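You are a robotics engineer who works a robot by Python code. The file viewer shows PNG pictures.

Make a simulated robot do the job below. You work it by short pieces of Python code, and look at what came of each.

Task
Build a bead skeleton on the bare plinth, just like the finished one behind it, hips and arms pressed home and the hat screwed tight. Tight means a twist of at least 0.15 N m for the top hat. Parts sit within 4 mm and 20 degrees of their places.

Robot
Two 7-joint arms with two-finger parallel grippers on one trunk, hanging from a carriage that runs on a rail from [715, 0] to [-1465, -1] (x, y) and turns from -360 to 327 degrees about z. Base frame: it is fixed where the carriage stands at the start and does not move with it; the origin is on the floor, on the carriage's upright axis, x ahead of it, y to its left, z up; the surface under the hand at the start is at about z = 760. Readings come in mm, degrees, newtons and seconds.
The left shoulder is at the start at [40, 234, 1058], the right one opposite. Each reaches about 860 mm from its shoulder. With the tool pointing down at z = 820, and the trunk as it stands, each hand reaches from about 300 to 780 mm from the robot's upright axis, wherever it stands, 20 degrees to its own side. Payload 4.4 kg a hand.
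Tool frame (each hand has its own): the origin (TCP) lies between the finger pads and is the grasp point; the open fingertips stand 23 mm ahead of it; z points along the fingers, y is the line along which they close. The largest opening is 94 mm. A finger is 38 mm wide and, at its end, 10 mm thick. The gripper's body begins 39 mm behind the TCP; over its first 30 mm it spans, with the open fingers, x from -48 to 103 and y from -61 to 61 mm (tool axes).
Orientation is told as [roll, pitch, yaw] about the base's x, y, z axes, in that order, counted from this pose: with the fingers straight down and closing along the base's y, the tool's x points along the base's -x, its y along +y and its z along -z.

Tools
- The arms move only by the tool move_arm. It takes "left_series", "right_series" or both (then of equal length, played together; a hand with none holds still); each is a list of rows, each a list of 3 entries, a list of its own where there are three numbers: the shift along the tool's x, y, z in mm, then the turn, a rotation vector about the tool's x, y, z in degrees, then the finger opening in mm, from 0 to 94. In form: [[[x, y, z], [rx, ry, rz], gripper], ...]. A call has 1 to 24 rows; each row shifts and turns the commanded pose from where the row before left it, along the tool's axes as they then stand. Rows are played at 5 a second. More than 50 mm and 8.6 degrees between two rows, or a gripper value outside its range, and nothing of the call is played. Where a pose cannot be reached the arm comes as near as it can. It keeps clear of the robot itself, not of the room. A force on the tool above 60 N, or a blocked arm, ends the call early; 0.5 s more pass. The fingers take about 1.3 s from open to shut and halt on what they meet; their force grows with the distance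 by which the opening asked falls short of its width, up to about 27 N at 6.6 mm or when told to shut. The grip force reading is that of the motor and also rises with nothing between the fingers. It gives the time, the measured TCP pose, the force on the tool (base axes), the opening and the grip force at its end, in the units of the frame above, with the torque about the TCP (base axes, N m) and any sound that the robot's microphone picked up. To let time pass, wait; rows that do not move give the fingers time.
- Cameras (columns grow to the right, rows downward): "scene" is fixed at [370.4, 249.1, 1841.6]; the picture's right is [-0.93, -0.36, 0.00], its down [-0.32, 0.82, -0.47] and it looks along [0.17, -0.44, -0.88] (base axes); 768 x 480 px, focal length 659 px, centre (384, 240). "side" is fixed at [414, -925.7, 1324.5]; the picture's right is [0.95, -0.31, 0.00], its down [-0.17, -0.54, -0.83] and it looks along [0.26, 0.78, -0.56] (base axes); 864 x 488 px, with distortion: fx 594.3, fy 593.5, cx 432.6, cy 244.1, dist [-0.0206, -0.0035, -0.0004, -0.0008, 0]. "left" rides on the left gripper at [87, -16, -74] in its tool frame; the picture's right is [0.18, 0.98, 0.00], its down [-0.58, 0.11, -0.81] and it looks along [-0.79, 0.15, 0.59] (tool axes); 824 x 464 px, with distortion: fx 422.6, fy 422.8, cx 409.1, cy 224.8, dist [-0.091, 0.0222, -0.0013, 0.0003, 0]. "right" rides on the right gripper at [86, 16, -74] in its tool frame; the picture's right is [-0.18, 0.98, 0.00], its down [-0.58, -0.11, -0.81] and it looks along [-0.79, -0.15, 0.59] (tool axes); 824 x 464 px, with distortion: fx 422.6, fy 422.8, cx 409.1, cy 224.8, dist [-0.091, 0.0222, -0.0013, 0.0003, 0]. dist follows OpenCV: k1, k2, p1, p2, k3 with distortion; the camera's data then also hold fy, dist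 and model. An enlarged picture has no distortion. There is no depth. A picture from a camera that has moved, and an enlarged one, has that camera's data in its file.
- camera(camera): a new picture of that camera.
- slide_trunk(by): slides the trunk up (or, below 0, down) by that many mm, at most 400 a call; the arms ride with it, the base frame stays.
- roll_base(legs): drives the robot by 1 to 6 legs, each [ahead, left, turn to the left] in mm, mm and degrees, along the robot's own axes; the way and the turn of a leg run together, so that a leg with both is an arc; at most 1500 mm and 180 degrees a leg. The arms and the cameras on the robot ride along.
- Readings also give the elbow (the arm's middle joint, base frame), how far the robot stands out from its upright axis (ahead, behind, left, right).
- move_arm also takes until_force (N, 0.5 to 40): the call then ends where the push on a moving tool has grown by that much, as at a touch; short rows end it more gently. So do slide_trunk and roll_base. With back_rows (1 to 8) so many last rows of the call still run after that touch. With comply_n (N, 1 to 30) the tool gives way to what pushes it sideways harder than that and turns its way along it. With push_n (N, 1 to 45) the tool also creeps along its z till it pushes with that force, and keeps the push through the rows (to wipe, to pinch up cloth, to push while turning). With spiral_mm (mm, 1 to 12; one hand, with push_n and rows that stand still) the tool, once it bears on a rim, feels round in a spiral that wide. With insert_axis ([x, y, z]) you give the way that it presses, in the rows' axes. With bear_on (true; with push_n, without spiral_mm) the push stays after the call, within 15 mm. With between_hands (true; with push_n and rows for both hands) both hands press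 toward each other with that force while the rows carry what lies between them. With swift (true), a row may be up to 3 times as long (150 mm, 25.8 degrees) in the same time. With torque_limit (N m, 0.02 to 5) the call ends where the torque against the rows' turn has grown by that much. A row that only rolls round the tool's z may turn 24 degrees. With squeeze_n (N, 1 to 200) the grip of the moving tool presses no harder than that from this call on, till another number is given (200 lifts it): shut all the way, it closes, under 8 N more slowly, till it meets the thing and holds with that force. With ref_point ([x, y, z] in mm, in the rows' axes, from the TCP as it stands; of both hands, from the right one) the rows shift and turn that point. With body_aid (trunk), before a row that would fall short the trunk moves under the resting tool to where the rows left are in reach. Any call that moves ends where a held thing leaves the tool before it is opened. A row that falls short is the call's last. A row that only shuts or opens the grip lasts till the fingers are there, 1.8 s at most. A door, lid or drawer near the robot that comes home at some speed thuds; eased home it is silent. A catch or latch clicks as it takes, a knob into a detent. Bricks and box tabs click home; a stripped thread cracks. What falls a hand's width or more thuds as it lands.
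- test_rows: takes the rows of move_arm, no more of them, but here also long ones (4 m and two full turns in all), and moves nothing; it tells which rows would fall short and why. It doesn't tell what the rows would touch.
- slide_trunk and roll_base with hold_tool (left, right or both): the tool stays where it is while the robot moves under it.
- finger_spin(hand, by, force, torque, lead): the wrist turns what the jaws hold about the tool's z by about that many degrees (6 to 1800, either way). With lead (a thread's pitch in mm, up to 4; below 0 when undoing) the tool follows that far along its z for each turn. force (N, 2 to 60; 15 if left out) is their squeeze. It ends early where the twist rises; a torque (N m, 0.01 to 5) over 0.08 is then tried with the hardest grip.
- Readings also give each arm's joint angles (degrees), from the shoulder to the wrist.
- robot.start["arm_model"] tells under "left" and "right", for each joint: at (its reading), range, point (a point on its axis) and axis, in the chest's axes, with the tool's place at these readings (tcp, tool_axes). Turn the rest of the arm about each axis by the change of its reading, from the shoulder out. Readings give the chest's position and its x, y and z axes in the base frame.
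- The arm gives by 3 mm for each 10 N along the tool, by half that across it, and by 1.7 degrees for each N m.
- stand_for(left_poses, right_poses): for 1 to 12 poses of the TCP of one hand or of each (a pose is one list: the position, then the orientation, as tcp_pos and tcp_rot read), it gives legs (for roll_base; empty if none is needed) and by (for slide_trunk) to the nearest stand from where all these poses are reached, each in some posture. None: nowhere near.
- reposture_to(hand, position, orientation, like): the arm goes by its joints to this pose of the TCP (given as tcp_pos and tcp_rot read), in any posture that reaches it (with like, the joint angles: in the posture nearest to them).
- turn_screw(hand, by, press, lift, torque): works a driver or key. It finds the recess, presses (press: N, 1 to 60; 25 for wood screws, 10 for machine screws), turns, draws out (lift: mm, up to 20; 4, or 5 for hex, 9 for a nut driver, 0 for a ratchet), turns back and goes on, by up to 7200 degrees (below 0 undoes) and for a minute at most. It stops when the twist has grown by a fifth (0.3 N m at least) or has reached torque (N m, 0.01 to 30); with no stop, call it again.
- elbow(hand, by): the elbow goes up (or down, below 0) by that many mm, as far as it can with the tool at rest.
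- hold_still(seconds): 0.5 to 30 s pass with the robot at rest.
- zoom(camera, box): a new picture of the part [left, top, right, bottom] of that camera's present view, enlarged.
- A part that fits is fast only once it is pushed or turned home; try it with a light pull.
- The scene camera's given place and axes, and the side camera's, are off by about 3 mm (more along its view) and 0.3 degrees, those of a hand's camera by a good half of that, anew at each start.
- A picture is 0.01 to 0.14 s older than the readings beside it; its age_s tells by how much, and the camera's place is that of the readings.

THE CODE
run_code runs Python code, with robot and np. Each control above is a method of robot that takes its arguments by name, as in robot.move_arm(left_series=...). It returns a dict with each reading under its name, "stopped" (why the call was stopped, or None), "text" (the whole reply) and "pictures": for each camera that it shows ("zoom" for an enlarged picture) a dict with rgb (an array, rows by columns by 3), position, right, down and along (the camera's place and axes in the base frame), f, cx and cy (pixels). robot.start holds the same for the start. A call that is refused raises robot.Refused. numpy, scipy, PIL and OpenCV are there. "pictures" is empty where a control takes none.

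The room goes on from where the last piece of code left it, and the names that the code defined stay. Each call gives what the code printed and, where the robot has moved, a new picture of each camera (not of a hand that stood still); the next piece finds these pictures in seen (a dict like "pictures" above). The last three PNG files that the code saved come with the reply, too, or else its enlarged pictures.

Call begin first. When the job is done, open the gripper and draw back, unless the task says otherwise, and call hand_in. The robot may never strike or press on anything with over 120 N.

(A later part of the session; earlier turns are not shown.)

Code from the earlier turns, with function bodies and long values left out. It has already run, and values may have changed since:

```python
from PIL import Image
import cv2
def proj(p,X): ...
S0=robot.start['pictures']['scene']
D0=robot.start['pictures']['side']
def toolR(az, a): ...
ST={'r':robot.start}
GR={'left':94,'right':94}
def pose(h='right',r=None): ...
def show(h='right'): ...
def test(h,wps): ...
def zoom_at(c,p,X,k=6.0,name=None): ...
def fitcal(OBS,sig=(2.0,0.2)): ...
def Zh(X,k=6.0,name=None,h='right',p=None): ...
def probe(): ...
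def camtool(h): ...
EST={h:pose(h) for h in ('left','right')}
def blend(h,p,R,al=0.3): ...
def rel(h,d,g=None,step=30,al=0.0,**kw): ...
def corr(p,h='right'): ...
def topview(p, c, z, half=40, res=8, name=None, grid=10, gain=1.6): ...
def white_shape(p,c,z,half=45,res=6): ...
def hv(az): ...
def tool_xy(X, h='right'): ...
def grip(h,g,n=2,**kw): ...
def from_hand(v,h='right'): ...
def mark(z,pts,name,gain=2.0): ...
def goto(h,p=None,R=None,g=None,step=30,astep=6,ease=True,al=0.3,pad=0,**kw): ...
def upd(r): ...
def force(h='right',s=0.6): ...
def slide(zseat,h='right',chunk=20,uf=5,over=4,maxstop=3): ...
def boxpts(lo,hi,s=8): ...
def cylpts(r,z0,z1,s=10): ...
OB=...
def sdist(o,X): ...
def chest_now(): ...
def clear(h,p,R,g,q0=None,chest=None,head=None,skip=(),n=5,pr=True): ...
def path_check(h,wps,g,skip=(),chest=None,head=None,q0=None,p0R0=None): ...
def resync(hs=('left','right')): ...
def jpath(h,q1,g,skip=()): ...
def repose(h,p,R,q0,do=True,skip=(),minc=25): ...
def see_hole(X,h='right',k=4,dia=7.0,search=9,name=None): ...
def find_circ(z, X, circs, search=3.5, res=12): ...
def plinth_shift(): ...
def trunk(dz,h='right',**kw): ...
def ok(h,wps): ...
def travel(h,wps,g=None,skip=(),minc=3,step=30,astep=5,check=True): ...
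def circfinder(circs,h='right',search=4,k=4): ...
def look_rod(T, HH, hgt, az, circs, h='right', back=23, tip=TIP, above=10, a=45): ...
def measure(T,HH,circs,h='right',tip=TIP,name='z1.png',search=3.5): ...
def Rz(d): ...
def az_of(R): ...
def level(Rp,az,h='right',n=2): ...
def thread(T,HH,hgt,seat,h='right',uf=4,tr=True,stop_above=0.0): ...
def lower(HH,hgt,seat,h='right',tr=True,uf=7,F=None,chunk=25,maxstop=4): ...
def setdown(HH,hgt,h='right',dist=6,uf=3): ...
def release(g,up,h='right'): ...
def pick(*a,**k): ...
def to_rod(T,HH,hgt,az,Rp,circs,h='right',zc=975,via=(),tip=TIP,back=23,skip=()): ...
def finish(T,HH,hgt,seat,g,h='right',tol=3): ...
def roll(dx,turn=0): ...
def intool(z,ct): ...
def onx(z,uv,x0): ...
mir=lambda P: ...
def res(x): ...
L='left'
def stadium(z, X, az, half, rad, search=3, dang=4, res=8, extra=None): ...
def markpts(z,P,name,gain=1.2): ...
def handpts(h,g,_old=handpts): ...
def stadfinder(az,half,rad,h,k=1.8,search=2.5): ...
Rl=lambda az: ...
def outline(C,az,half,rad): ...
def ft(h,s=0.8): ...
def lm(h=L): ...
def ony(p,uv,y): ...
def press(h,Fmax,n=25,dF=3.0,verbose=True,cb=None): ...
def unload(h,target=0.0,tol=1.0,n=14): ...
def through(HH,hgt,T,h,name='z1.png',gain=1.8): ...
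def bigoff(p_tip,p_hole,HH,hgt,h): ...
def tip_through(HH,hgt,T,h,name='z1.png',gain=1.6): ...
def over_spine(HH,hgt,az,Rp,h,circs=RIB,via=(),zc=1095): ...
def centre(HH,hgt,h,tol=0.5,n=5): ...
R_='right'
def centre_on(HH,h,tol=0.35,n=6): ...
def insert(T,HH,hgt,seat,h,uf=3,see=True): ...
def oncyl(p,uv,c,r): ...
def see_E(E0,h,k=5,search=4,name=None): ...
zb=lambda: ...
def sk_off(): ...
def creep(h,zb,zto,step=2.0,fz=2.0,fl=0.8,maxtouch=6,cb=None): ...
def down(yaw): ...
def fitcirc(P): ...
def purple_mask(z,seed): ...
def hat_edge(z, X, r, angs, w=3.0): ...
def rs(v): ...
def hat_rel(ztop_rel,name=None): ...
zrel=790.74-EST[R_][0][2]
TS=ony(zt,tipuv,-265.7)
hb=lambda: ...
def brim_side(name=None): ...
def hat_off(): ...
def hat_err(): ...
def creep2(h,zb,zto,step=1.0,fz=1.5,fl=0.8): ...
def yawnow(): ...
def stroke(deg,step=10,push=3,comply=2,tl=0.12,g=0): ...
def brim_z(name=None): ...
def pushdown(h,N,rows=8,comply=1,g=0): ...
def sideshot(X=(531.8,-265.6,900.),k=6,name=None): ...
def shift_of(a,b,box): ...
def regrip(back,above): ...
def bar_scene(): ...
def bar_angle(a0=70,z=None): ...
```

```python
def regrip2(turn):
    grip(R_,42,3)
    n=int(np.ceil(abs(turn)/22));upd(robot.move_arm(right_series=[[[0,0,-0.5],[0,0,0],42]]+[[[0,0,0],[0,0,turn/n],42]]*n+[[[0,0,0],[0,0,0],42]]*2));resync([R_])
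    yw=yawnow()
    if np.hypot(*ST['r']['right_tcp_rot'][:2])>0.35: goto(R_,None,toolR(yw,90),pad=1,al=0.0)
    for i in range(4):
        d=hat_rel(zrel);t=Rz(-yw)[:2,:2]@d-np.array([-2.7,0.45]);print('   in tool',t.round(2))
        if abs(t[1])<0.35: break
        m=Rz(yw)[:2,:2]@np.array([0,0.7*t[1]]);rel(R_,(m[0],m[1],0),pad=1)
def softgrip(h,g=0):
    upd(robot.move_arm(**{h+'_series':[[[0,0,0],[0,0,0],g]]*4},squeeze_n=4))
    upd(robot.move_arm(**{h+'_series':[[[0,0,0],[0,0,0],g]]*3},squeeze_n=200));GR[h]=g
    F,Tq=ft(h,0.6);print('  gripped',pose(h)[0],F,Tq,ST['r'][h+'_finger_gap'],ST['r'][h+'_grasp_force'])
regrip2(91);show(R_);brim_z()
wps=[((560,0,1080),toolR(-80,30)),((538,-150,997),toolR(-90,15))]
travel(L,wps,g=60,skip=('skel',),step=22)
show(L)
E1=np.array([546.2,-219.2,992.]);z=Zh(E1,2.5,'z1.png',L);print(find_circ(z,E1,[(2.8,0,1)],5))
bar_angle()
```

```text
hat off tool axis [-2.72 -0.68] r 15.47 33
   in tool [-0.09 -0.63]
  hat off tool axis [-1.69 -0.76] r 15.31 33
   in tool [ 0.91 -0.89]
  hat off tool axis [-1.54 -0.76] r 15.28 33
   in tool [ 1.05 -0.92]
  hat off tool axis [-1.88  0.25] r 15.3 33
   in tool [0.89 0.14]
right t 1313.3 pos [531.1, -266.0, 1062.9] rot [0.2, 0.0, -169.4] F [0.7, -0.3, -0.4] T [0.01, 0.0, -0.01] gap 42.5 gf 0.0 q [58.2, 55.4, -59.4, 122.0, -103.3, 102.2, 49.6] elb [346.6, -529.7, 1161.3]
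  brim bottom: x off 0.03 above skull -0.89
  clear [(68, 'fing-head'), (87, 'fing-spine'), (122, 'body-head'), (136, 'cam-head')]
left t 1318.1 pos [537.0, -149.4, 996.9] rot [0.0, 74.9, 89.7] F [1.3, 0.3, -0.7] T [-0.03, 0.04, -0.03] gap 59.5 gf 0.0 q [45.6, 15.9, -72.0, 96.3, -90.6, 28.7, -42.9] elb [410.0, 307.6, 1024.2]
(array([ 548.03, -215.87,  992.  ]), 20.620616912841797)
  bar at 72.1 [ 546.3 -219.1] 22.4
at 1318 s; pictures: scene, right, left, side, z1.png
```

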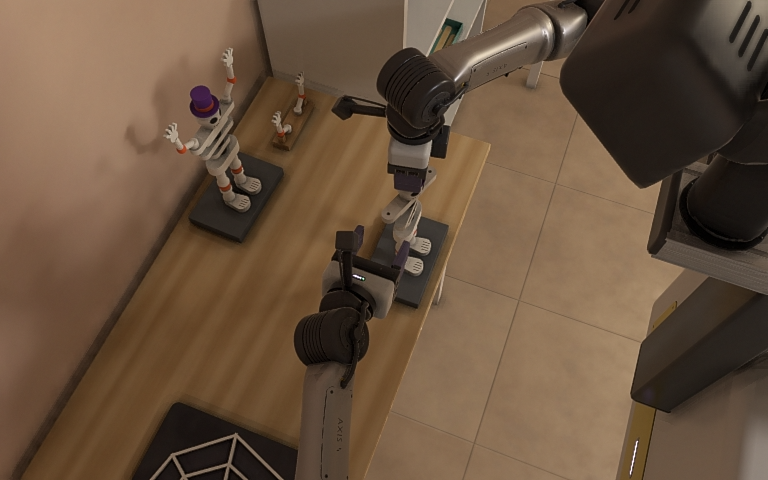

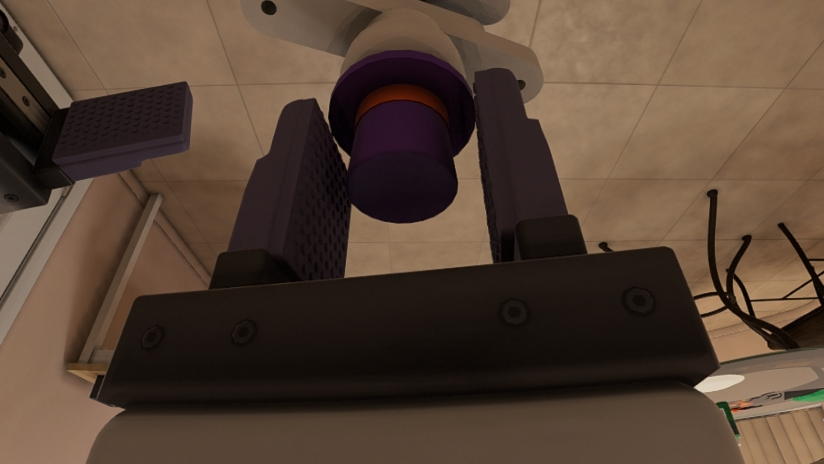

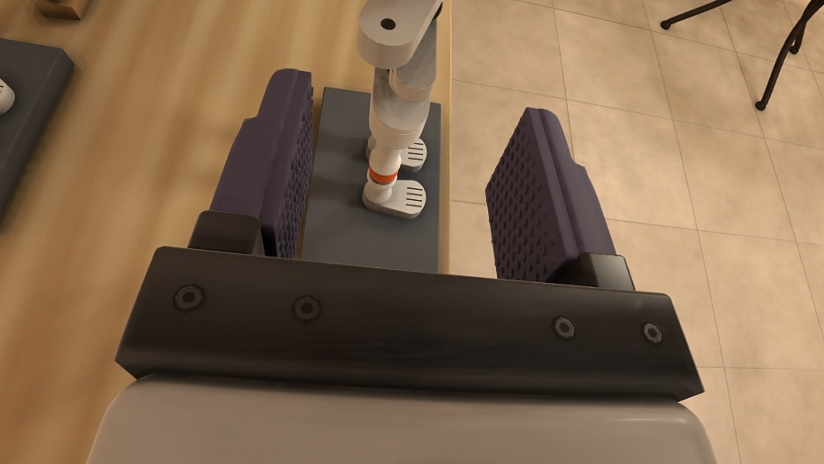

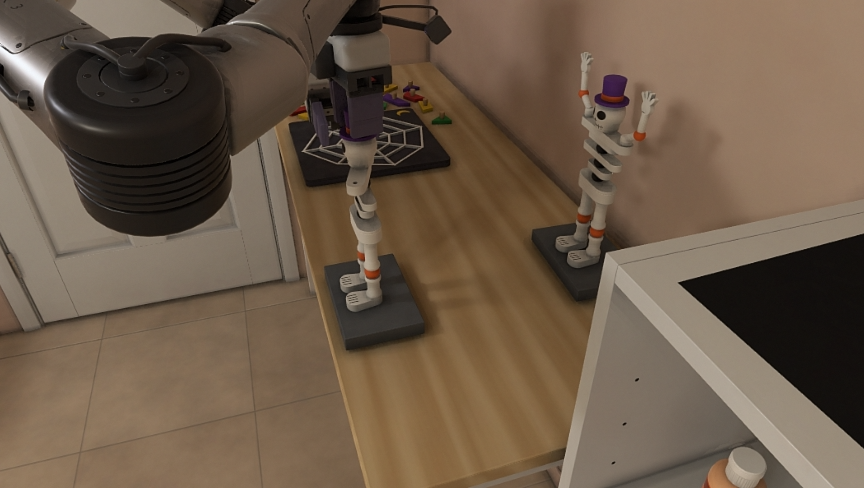

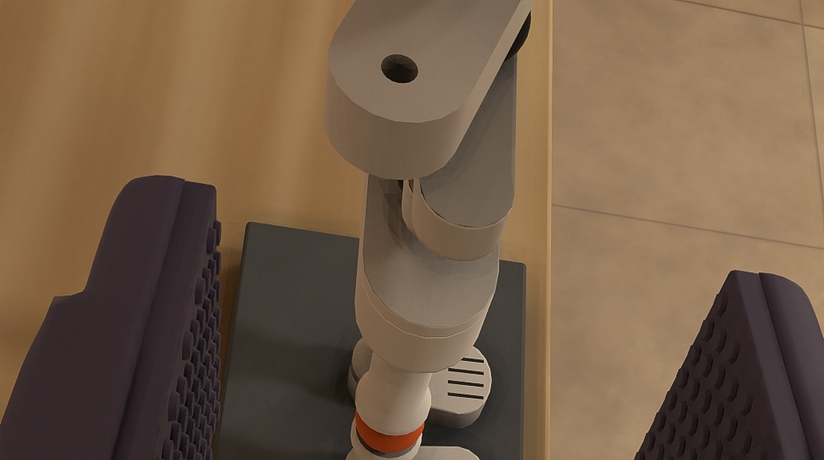

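```python
goto(L,(547,-185,994),toolR(-90,15),g=34,step=8,pad=1)
r=goto(L,(547,-203,994),step=4,until_force=3)
E1=np.array([548,-216.,992.]);z=Zh(E1,2.5,'z1.png',L);print(find_circ(z,E1,[(2.8,0,1)],5),EST[L][0])
softgrip(R_)
def eye_angle(name=None):
    z=zoom_at('side',D0,np.array([535,-266,1015.]),8,name);g=cv2.GaussianBlur(z['rgb'].astype(np.float32).mean(2),(0,0),1.5)
    best=None;cx=np.array([TS[0],TS[1]])
    for a in np.arange(175,240,1.0):
        ph=np.linspace(0,2*np.pi,24,endpoint=False);v=[]
        for rr,sg in ((4.5,-1),(8.0,1)):
            aa=np.radians(a)+rr*np.cos(ph)/20.5;P=np.c_[cx[0]+20.3*np.cos(aa),cx[1]+20.3*np.sin(aa),1017+rr*np.sin(ph)];u=proj(z,P)
            v.append(sg*np.mean(np.minimum(cv2.remap(g,u[:,0].astype(np.float32)[None],u[:,1].astype(np.float32)[None],cv2.INTER_LINEAR),50)))
        if best is None or sum(v)>best[1]: best=(a,sum(v))
    print('  skull faces about',best[0]-27.8,round(best[1],1));return best[0]-27.8
eye_angle()
for i in range(5):
    r=rel(L,(-2.0,0,0),step=1.0,until_force=4,ease=False);F,Tq=ft(L,0.5)
    print(EST[L][0],F,ST['r']['right_wrist_force'],ST['r']['right_torque']);bar_angle(80)
    if r['stopped'] or abs(F[0])>3: break
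eye_angle('z2.png')
```

```text
(array([ 548.75, -216.75,  992.  ]), 13.033575057983398) [ 547.18 -203.15  993.76]
  gripped [ 532.3 -265.7 1061.2] [-0.15 -0.12  0.03] [-0.02  0.02  0.01] 29.3 25.8
  skull faces about 159.2 19.6
[ 545.18 -203.15  993.76] [ 0.01  0.1  -0.07] [-1.2, 0.1, 0.8] [0.02, 0.01, 0.03]
  bar at 72.1 [ 546.3 -219.1] 16.4
[ 543.18 -203.15  993.76] [ 0.07 -0.34  0.56] [0.4, 1.3, 1.2] [-0.03, 0.0, 0.01]
  bar at 72.1 [ 546.3 -219.1] 16.9
[ 541.18 -203.15  993.76] [ 0.04 -0.01  0.  ] [-0.4, 0.1, -0.6] [0.0, -0.03, -0.02]
  bar at 72.1 [ 546.3 -219.1] 16.6
[ 539.18 -203.15  993.76] [1.6  0.1  0.27] [0.1, 0.1, -0.3] [-0.04, 0.03, 0.04]
  bar at 73.5 [ 545.1 -218.8] 18.0
[ 537.18 -203.15  993.76] [1.71 0.42 0.3 ] [0.2, -1.0, 0.4] [-0.01, 0.01, 0.06]
  bar at 76.8 [ 542.3 -218.1] 16.0
  skull faces about 163.2 21.8
at 1332 s; pictures: scene, right, left, side, z1.png, z2.png
```

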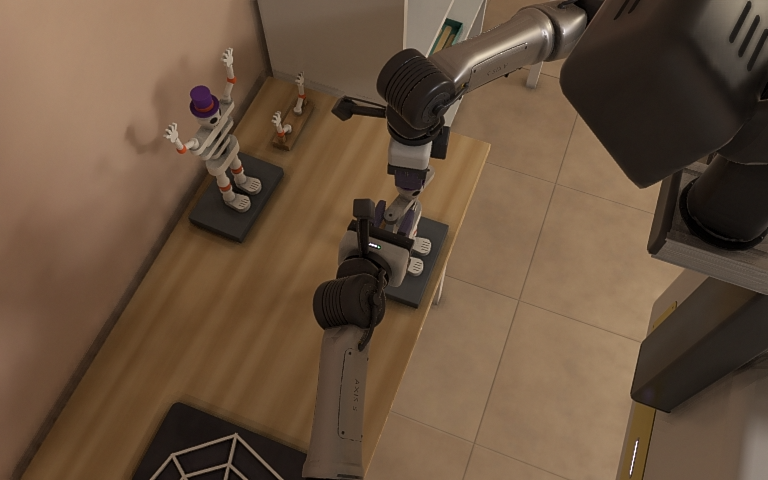

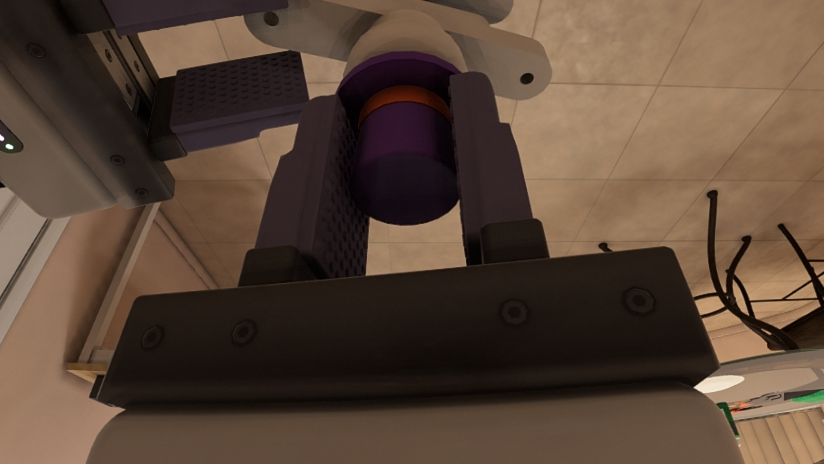

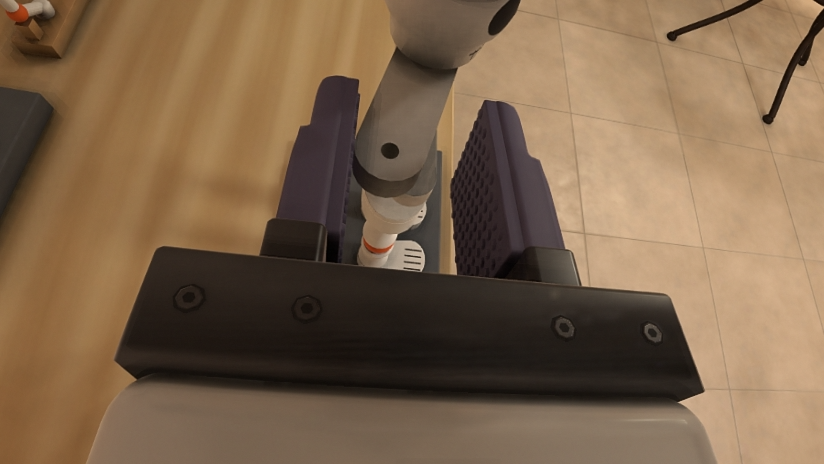

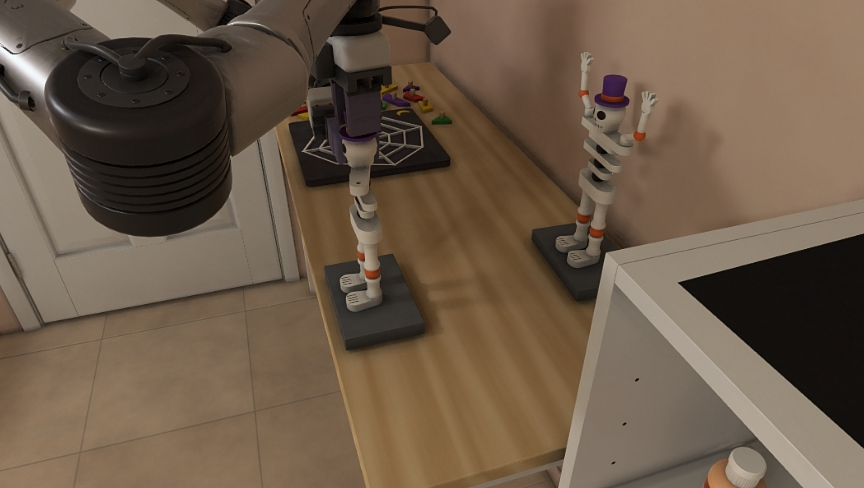

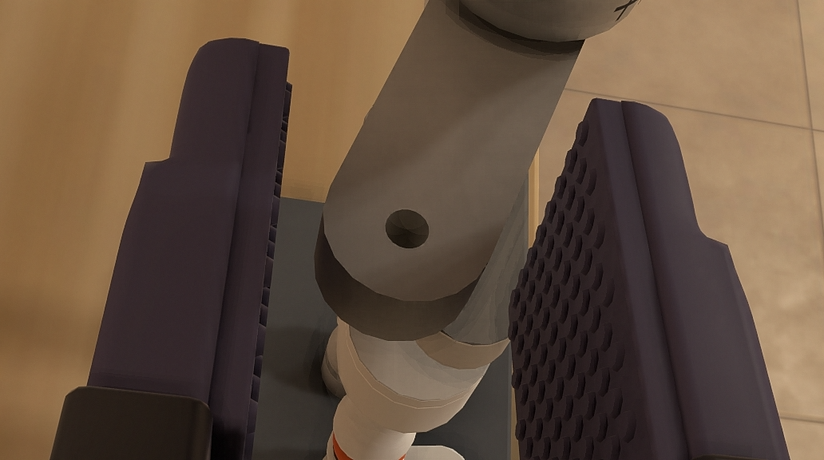

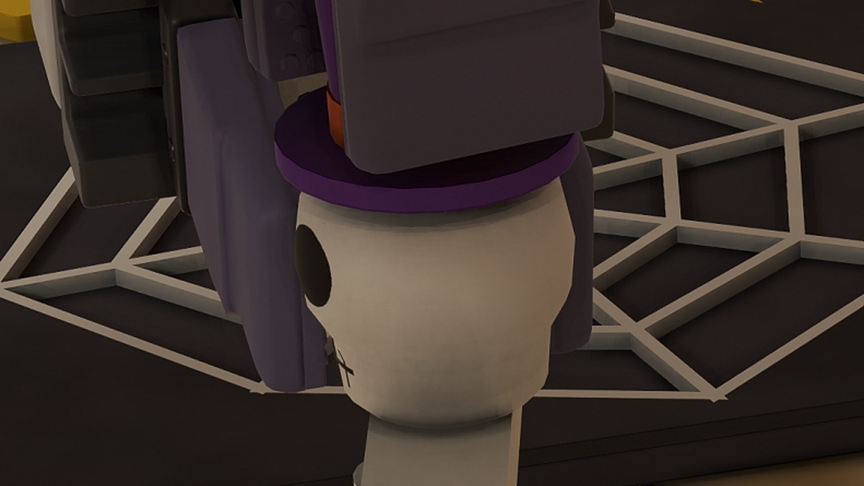

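```python
for i in range(10):
    r=rel(L,(-1.6,0,0),step=0.8,until_force=4,ease=False);F,Tq=ft(L,0.5)
    print(EST[L][0],F,ST['r']['right_wrist_force'],ST['r']['right_torque']);a=bar_angle(86)
    if r['stopped'] or abs(F[0])>3.5 or a>90.0: break
eye_angle('z2.png')
z2=zoom_at('side',D0,np.array([535,-266,960.]),5,'z3.png')
z=Zh(np.array([533,-230,985.]),2.2,'z1.png',L)
```

```text
[ 535.58 -203.15  993.76] [ 1.32  0.39 -0.19] [-0.6, -0.6, 0.2] [-0.02, 0.0, 0.05]
  bar at 78.2 [ 541.2 -217.8] 16.9
[ 533.98 -203.15  993.76] [ 1.25  0.76 -0.34] [-1.1, 0.0, -1.0] [-0.05, -0.02, 0.0]
  bar at 81.0 [ 538.8 -217.3] 16.1
[ 532.38 -203.15  993.76] [1.22 0.04 0.68] [-1.1, -0.2, 0.5] [-0.01, 0.01, 0.02]
  bar at 82.6 [ 537.4 -217.1] 15.9
[ 530.78 -203.15  993.76] [1.23 0.6  0.03] [-0.8, -1.2, 1.1] [-0.06, 0.01, 0.04]
  bar at 84.4 [ 535.8 -217. ] 17.9
[ 529.18 -203.15  993.76] [1.65 1.11 0.08] [-1.6, -0.9, -0.6] [-0.02, 0.01, 0.03]
  bar at 86.5 [ 534.1 -216.9] 17.0
[ 527.58 -203.15  993.76] [ 1.29 -0.13  0.2 ] [-0.4, -0.2, 0.5] [-0.03, 0.02, 0.01]
  bar at 86.7 [ 533.9 -216.9] 16.1
[ 525.98 -203.15  993.76] [1.12 0.24 0.47] [-0.4, -0.1, 0.0] [-0.06, 0.0, 0.05]
  bar at 89.2 [ 531.7 -216.7] 16.9
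[ 524.38 -203.15  993.76] [1.62 0.27 0.21] [-1.1, -0.9, 0.0] [-0.02, 0.01, 0.04]
  bar at 91.1 [ 530.  -216.7] 17.7
  skull faces about 175.2 26.3
at 1343 s; pictures: scene, left, side, z2.png, z3.png, z1.png
```

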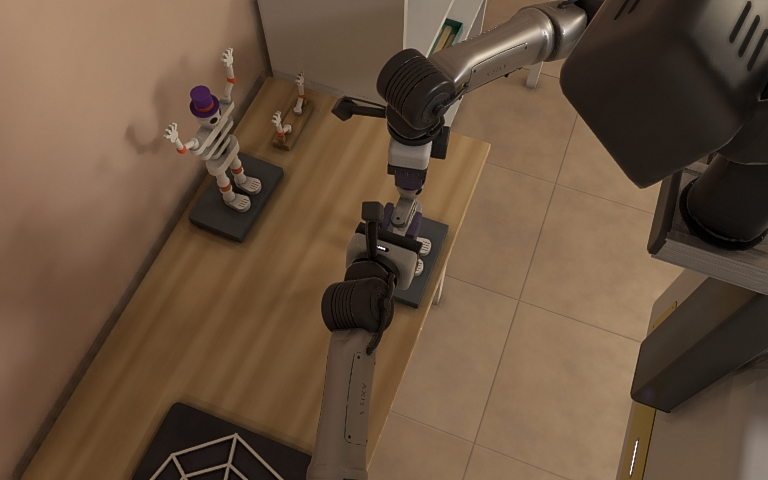

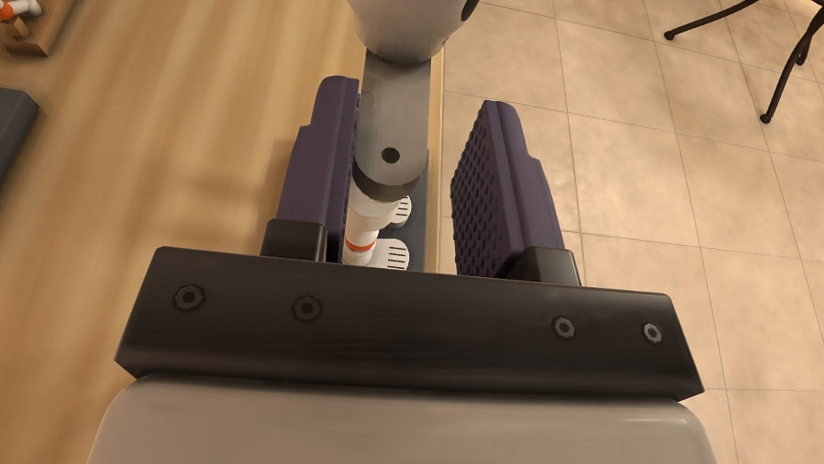

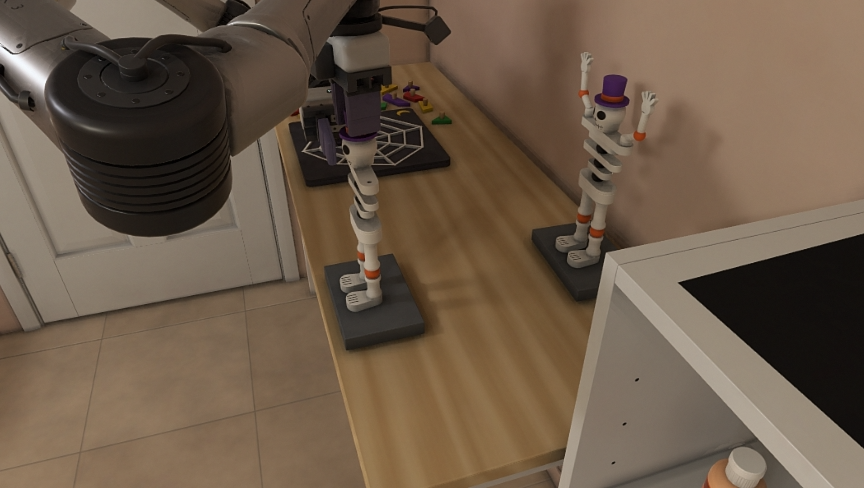

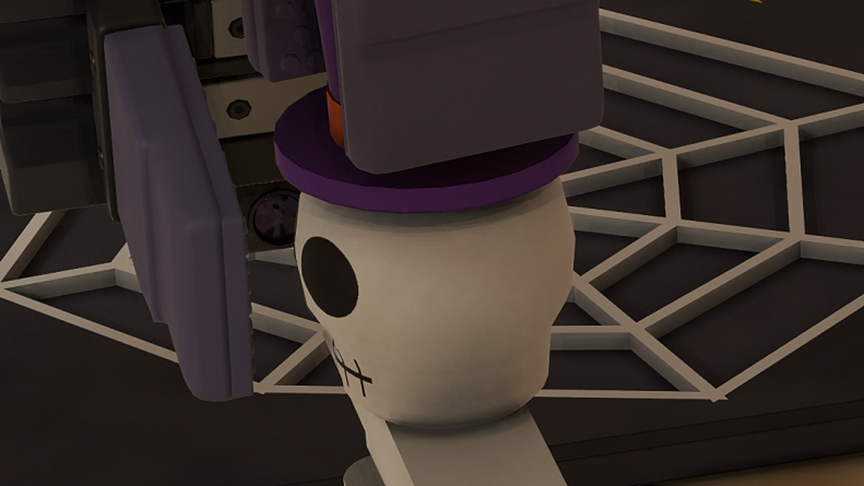

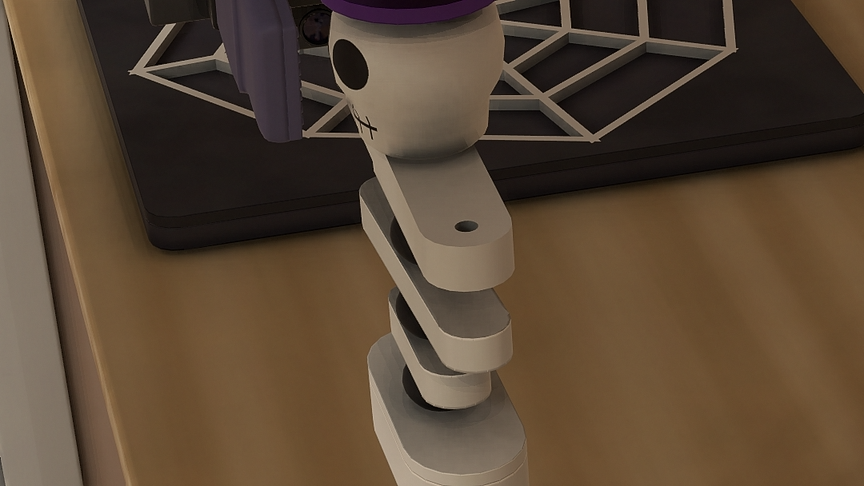

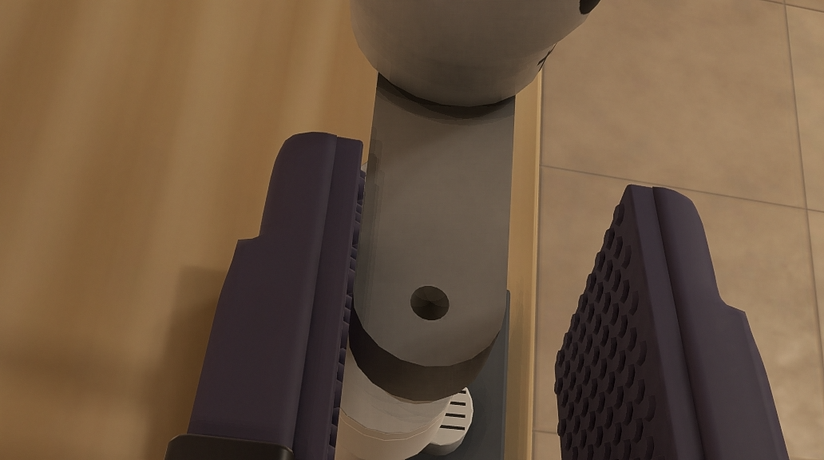

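```python
def tq(h,n=4):
    A=[np.r_[ft(h,0.5)] for _ in range(n)];A=np.array(A);return A[:,:3].mean(0),A[:,3:].mean(0)
def plinth_pt():
    C=np.array([477,-182,783.]);return zoom_at('side',D0,np.array([535,-330,780.]),5,None)
pl0=plinth_pt()
def pl_move():
    p=plinth_pt();return shift_of(pl0,p,(150,330,330,486)).round(1),shift_of(pl0,p,(520,250,720,440)).round(1)
Image.fromarray(pl0['rgb']).save('z1.png')
F,Tq=tq(R_);print(F,Tq,yawnow());log=[]
for i in range(14):
    r=upd(robot.move_arm(right_series=[[[0,0,0],[0,0,1.5],0]]*2+[[[0,0,0],[0,0,0],0]]));F,Tq=tq(R_)
    print(round(yawnow(),1),F,Tq.round(3),'left',ST['r']['left_wrist_force'],pl_move());log.append(Tq[2])
    if Tq[2]>0.2: break
resync([R_]);bar_angle(86);eye_angle('z2.png')
```

```text
[-0.52 -0.12 -0.1 ] [-0.01  0.01  0.04] 10.600000000000009
7.5 [-0.33  1.24 -0.11] [ 0.12 -0.02  0.04] left [0.7, -0.1, 0.1] (array([-0. ,  0.1], dtype=float32), array([0. , 0.1], dtype=float32))
4.5 [-0.52  1.04  0.23] [0.14 0.03 0.08] left [0.5, 1.2, 0.7] (array([0. , 0.1], dtype=float32), array([-0.1,  0.1], dtype=float32))
1.2 [-0.43 -0.08 -0.09] [-0.02  0.01  0.07] left [0.8, -0.1, 0.6] (array([0. , 0.1], dtype=float32), array([-0.2,  0.1], dtype=float32))
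-1.5 [-0.41  0.05  0.03] [-0.02 -0.01  0.05] left [-0.1, -0.5, -0.1] (array([-0. ,  0.1], dtype=float32), array([-0.3,  0.2], dtype=float32))
-4.5 [-0.48 -0.06  0.04] [0.01 0.01 0.06] left [1.2, 0.5, 0.9] (array([-0. ,  0.1], dtype=float32), array([-0.3,  0.2], dtype=float32))
-7.5 [-0.39 -0.07  0.06] [-0.   -0.01  0.08] left [0.1, -0.3, -0.4] (array([-0. ,  0.1], dtype=float32), array([-0.5,  0.2], dtype=float32))
-10.4 [-0.48 -0.26  0.03] [ 0.02 -0.02  0.03] left [0.3, 0.6, 0.2] (array([-0. ,  0.1], dtype=float32), array([-0.4,  0.2], dtype=float32))
-13.4 [-1.06 -0.12 -0.14] [-0.03  0.06  0.06] left [1.4, 0.5, 0.1] (array([-0. ,  0.1], dtype=float32), array([-0.2,  0.2], dtype=float32))
-16.6 [-0.42 -0.18 -0.04] [-0.03 -0.02  0.09] left [0.6, -0.3, 0.6] (array([-0. ,  0.1], dtype=float32), array([-0.5,  0.2], dtype=float32))
-19.5 [-0.61 -0.18 -0.03] [-0.01 -0.    0.06] left [0.7, 0.1, -1.4] (array([-0. ,  0.1], dtype=float32), array([-0.5,  0.2], dtype=float32))
-22.5 [ 0.24  0.47 -0.01] [ 0.04 -0.06  0.06] left [1.1, 0.5, 0.2] (array([-0. ,  0.1], dtype=float32), array([-0.4,  0.2], dtype=float32))
-25.5 [-1.02  0.48  0.2 ] [0.07 0.04 0.06] left [0.9, -0.5, -0.3] (array([-0. ,  0.1], dtype=float32), array([-0.5,  0.2], dtype=float32))
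-28.4 [-0.43 -0.13 -1.11] [-0.02 -0.03  0.07] left [0.4, 0.4, -0.3] (array([-0. ,  0.1], dtype=float32), array([-0.6,  0.2], dtype=float32))
-31.3 [-0.56 -0.05  0.24] [ 0.   -0.02  0.08] left [1.1, 0.5, -0.4] (array([-0. ,  0.1], dtype=float32), array([-0.6,  0.2], dtype=float32))
  bar at 91.1 [ 530.1 -217.4] 17.8
  skull faces about 171.2 25.0
at 1388 s; pictures: scene, right, side, z1.png, z2.png
```

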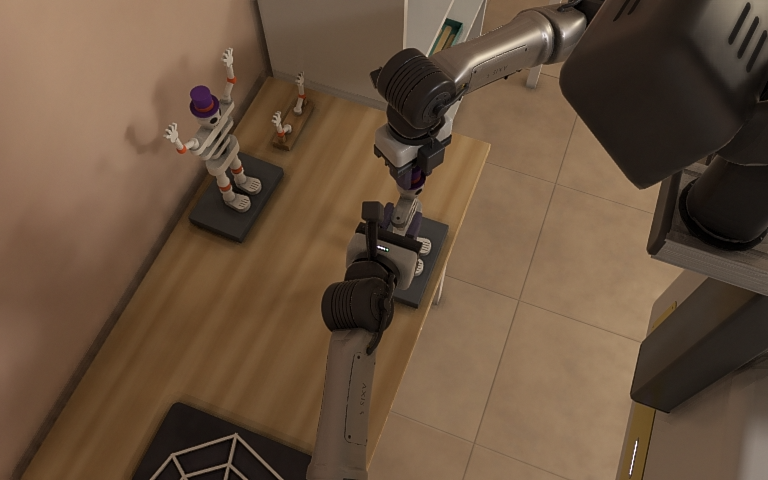

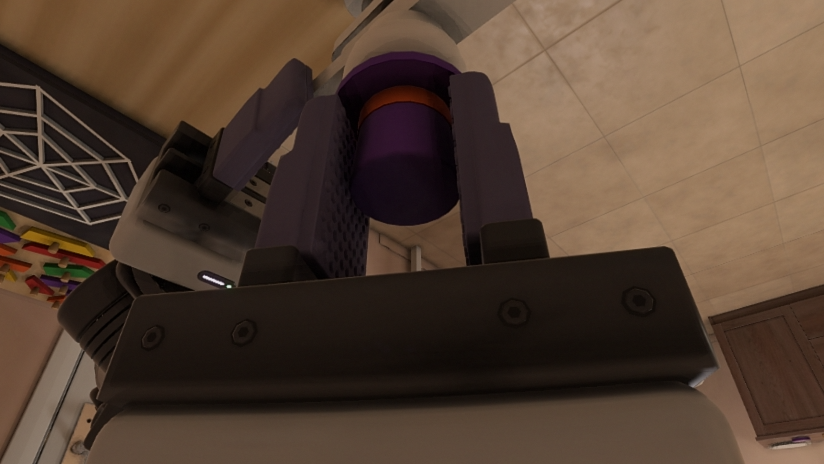

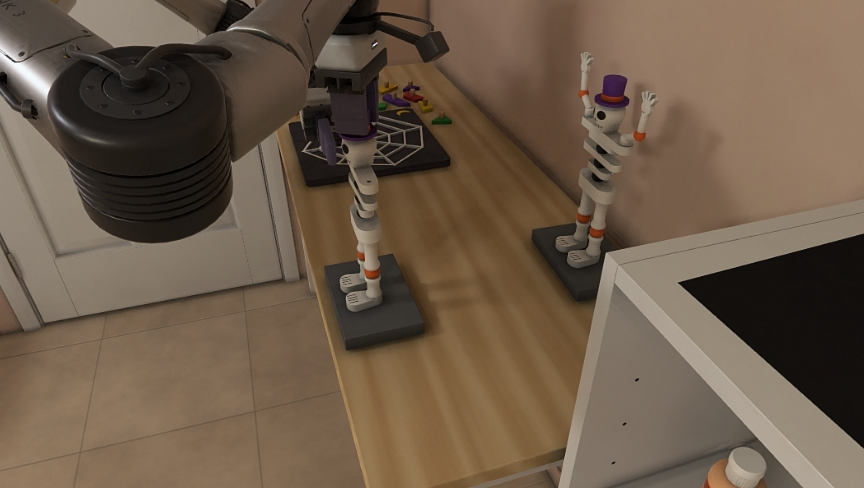

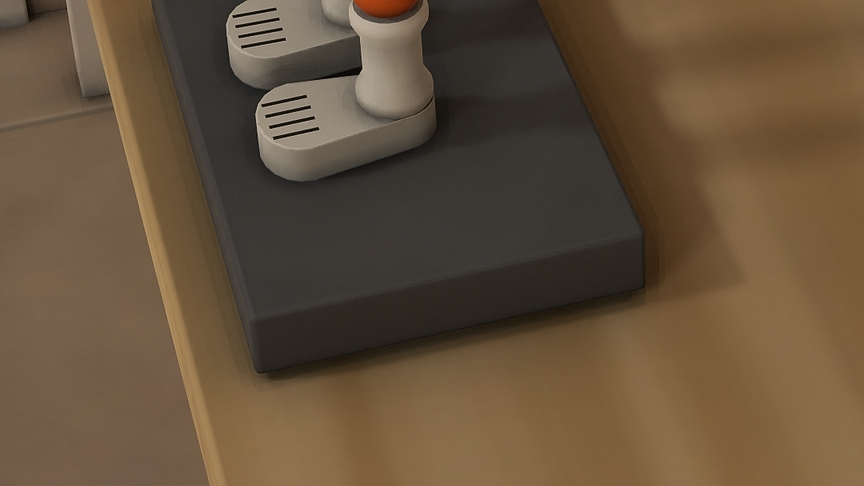

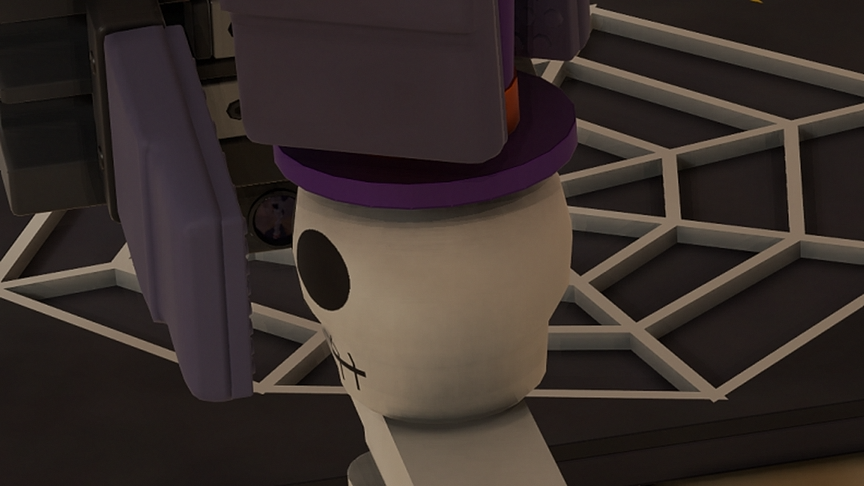

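```python
def hatshot(name=None):
    X=EST[R_][0]+EST[R_][1][:,0]*20+[0,0,-30];return Zh(X,5,name,R_)
hatshot('z1.png')
for i in range(2):
    r=upd(robot.move_arm(right_series=[[[0,0,0],[0,0,3],0]]*10,torque_limit=0.15));t_end=r['right_torque'];resync([R_]);F,Tq=tq(R_,2)
    print(round(yawnow(),1),'j7',ST['r']['right_joint angles'][6],pose(R_)[0],t_end,F,Tq.round(3),'left',ST['r']['left_wrist_force'],pl_move());eye_angle('z3.png');brim_z()
    if r['stopped']: break
hatshot('z2.png');
```

```text
-61.3 j7 121.1 [ 531.5 -268.1 1062.2] [0.04, 0.1, 0.18] [-1.73  0.3   0.03] [-0.01  0.14  0.11] left [2.0, 0.7, 0.2] (array([-0. ,  0.1], dtype=float32), array([-0.5,  0.2], dtype=float32))
  skull faces about 172.2 26.3
  brim bottom: x off 0.29 above skull -1.07
-91.5 j7 151.3 [ 530.6 -266.5 1061.3] [-0.01, 0.01, 0.16] [-1.04 -0.15  0.04] [-0.02 -0.02  0.12] left [2.2, -0.7, -0.9] (array([-0.1, -0.1], dtype=float32), array([-0.4,  0.2], dtype=float32))
  skull faces about 171.2 24.0
  brim bottom: x off -0.74 above skull -0.86
at 1397 s; pictures: scene, right, side, z1.png, z3.png, z2.png
```

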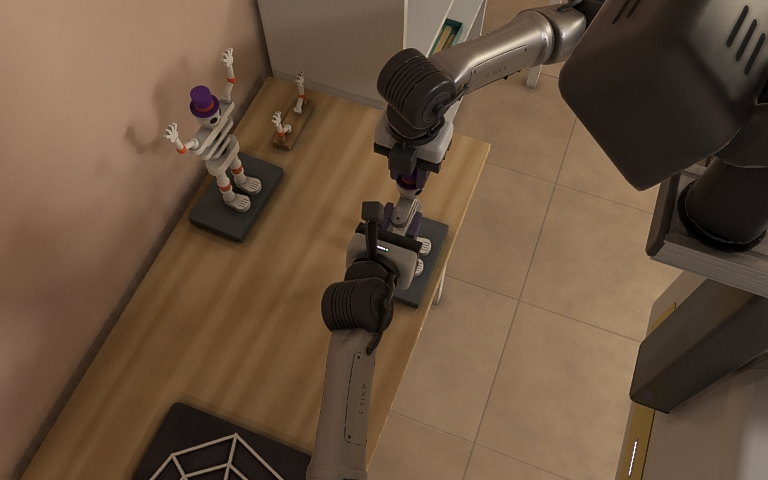

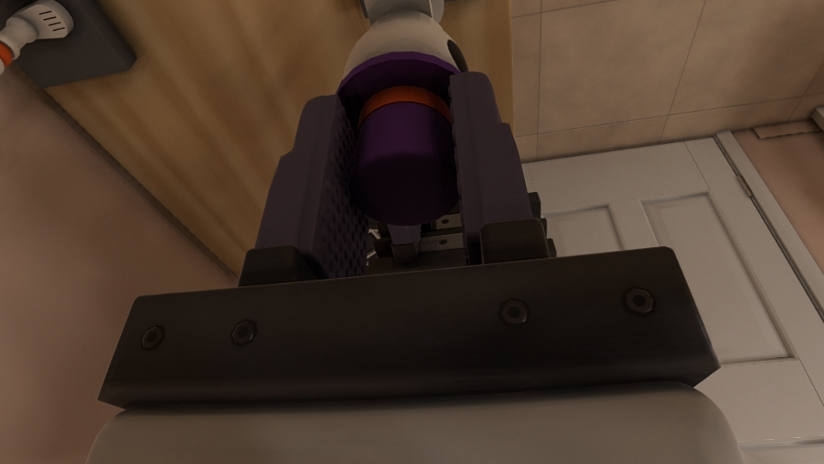

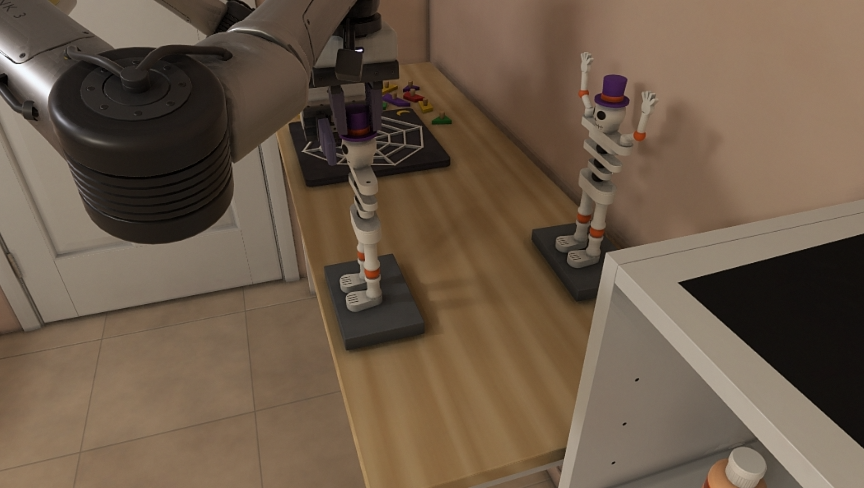

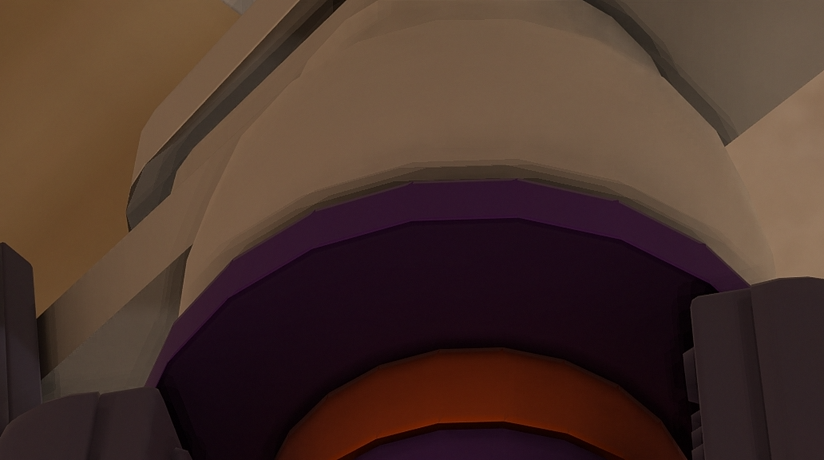

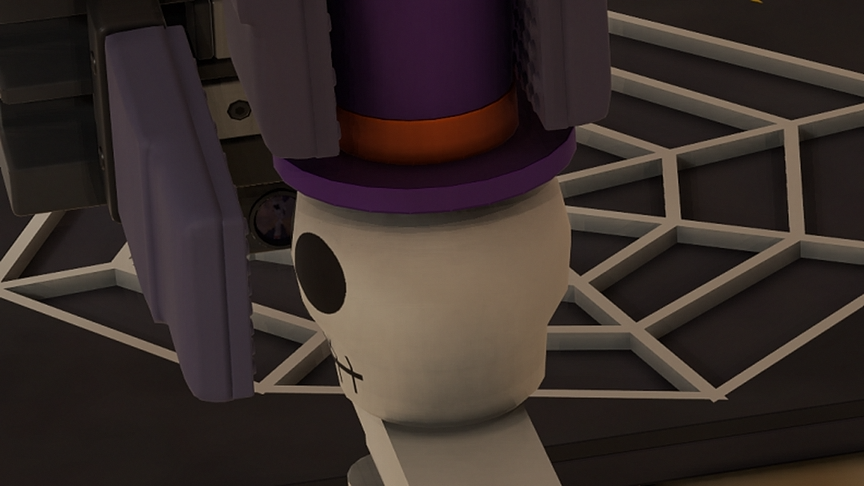

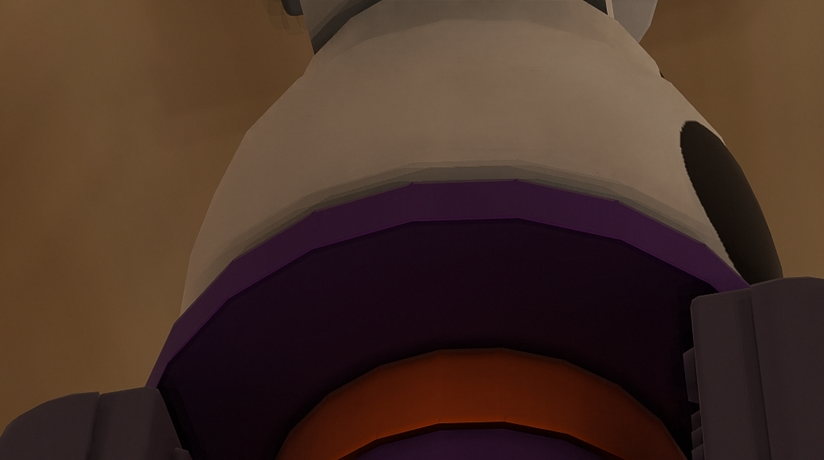

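```python
regrip2(-120);softgrip(R_)
for i in range(12):
    r=upd(robot.move_arm(right_series=[[[0,0,0],[0,0,2],0]]*5,torque_limit=0.27 if i==0 else max(0.27-Tq[2],0.08)));t_end=r['right_torque'];fl=r['left_wrist_force'];resync([R_])
    F,Tq=tq(R_,1);FL=np.array(ST['r'].get('left_mean force',ST['r']['left_wrist_force']))
    print(round(yawnow(),1),'end',t_end[2],'left',fl[0],'| rest',F,Tq.round(3),'left',FL,pl_move()[1]);a=eye_angle('z3.png')
    if r['stopped'] or t_end[2]>0.27 or a<166: break
bar_angle(86);brim_z()
```

```text
!! heard: snap
  hat off tool axis [-2.55 -0.2 ] r 15.42 33
   in tool [0.37 0.6 ]
  hat off tool axis [-2.51  0.01] r 15.4 33
   in tool [0.5  0.76]
  hat off tool axis [-2.21 -0.97] r 15.41 33
   in tool [ 0.3  -0.24]
  gripped [ 530.1 -265.1 1062.6] [ 0.39 -0.22 -0.24] [0.01 0.02 0.02] 29.3 24.5
  !! heard: pop
18.9 end 0.15 left 2.7 | rest [-1.4   1.19  0.23] [0.09 0.02 0.12] left [ 2.22 -0.69  0.16] [-0.4  0.1]
  skull faces about 169.2 24.4
8.5 end 0.09 left 2.1 | rest [-1.14 -0.45  0.24] [-0.02  0.01  0.12] left [2.04 0.45 0.35] [-0.3  0.1]
  skull faces about 170.2 25.1
-1.1 end 0.16 left 3.3 | rest [-1.2  -0.24  0.06] [-0.05 -0.01  0.14] left [2.59 0.01 0.38] [-0.5  0.2]
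  skull faces about 167.2 24.3
-11.1 end 0.15 left 2.9 | rest [-1.39  0.85 -0.26] [ 0.   -0.01  0.2 ] left [2.79 0.06 0.58] [-0.5  0.2]
  skull faces about 173.2 26.1
-21.4 end 0.19 left 3.4 | rest [-1.06  0.23 -0.19] [ 0.01 -0.04  0.16] left [ 2.78 -0.02 -0.09] [-0.6  0.2]
  skull faces about 168.2 24.6
-31.2 end 0.18 left 3.6 | rest [-1.37  0.27  0.02] [ 0.   -0.03  0.19] left [ 3.1  -0.35  0.36] [-0.7  0.2]
  skull faces about 173.2 24.7
-41.2 end 0.16 left 1.8 | rest [-1.23 -0.5  -0.29] [ 0.01 -0.03  0.17] left [ 2.97  0.22 -0.06] [-0.5  0.2]
  skull faces about 169.2 23.2
-51.1 end 0.24 left 3.6 | rest [-1.84 -0.39 -0.01] [-0.04  0.03  0.22] left [3.68 0.28 0.02] [-0.7  0.2]
  skull faces about 166.2 22.8
STOPPED: stopped in row 5 (right hand): the torque grew by the amount asked; the commanded pose is now t
-58.2 end -0.02 left -0.7 | rest [-0.58  0.21  0.15] [-0.06  0.02 -0.04] left [ 0.14 -0.34  0.25] [-0.5  0.2]
  skull faces about 165.2 22.7
  bar at 91.6 [ 529.6 -215.9] 18.6
  brim bottom: x off -1.79 above skull 0.25
at 1424 s; pictures: scene, right, side, z3.png
```

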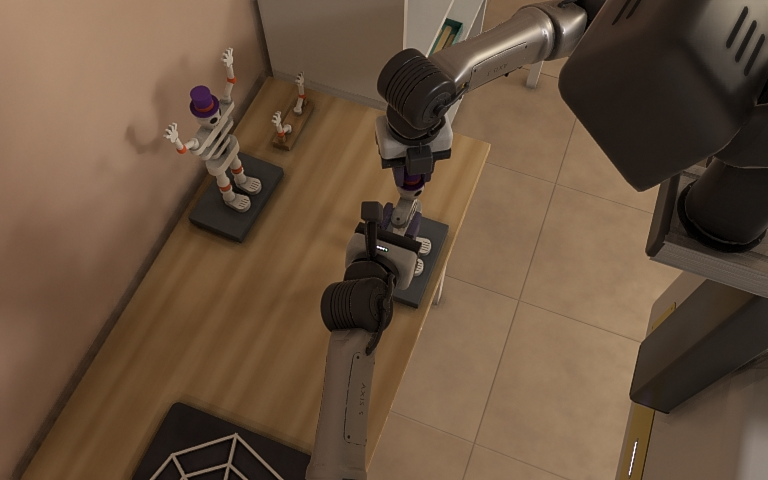

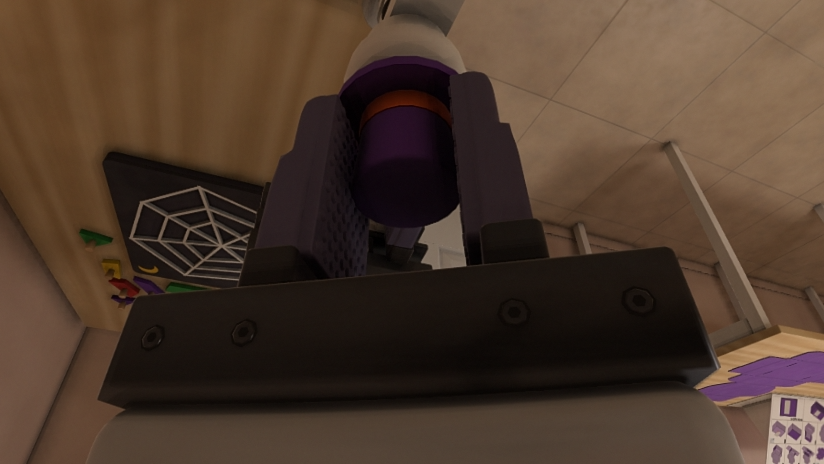

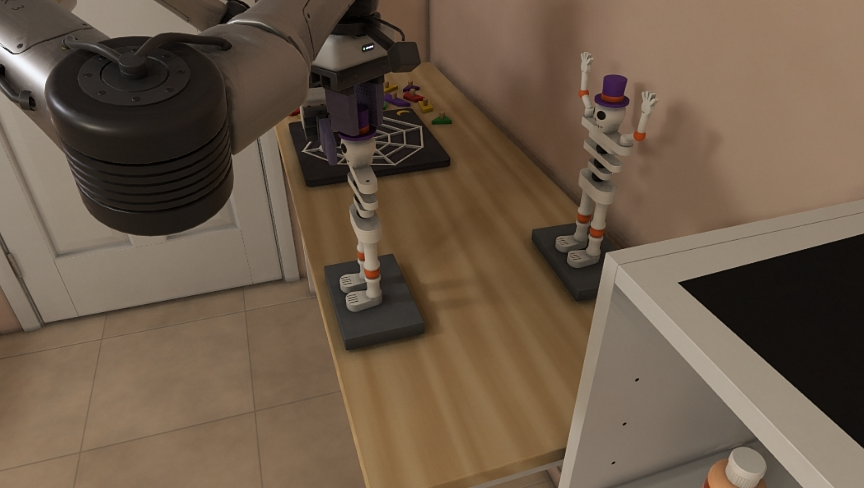

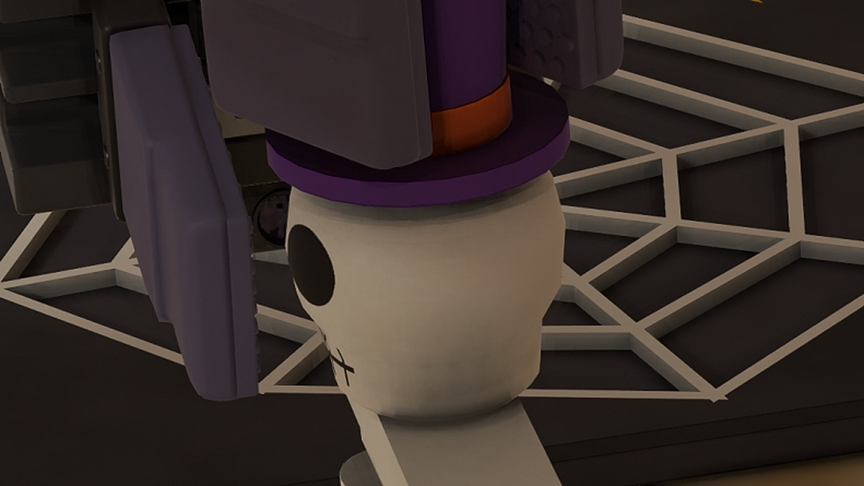

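```python
def both(n=3):
    T_=[];FL=[]
    for _ in range(n):
        r=upd(robot.hold_still(seconds=0.5));T_.append(r['right_torque'][2]);FL.append(r.get('left_mean force',r['left_wrist_force'])[0])
    return np.mean(T_),np.mean(FL)
hatshot('z1.png');print(yawnow(),both())
for i in range(10):
    r=upd(robot.move_arm(right_series=[[[0,0,0],[0,0,1.0],0]]*2));t_end=r['right_torque'][2];fl=r['left_wrist_force'][0]
    T_,FL=both();print(round(yawnow(),1),'end',t_end,fl,'rest',round(T_,3),round(FL,2),'thread part',round(T_-0.051*FL,3),pl_move()[1])
    if max(T_,t_end)>0.38 or T_-0.051*FL>0.19: break
resync([R_]);hatshot('z2.png');eye_angle('z3.png');brim_z()
```

```text
-58.2 (np.float64(-0.02666666666666667), np.float64(-0.21000000000000005))
-60.1 end 0.14 0.1 rest 0.037 0.52 thread part 0.01 [-0.5  0.1]
-62.0 end 0.28 0.9 rest 0.13 0.28 thread part 0.116 [-0.8  0.7]
-63.8 end 0.23 -0.4 rest 0.053 0.33 thread part 0.036 [-1.   0.9]
-65.8 end 0.08 -0.4 rest 0.04 0.12 thread part 0.034 [-1.1  0.9]
-67.9 end 0.11 -0.4 rest 0.06 0.05 thread part 0.058 [-1.1  1. ]
-69.9 end 0.19 0.6 rest 0.04 0.01 thread part 0.039 [-1.2  1. ]
-72.1 end 0.22 -0.2 rest 0.033 0.42 thread part 0.012 [-1.4  1. ]
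-74.1 end 0.08 0.5 rest -0.003 0.28 thread part -0.017 [-1.4  1. ]
-76.2 end 0.19 -0.3 rest 0.117 0.6 thread part 0.086 [-1.4  1. ]
-78.0 end 0.33 2.1 rest 0.107 0.65 thread part 0.073 [-1.4  1. ]
  skull faces about 167.2 22.5
  brim bottom: x off -0.47 above skull -1.26
at 1450 s; pictures: scene, right, side, z1.png, z2.png, z3.png
```

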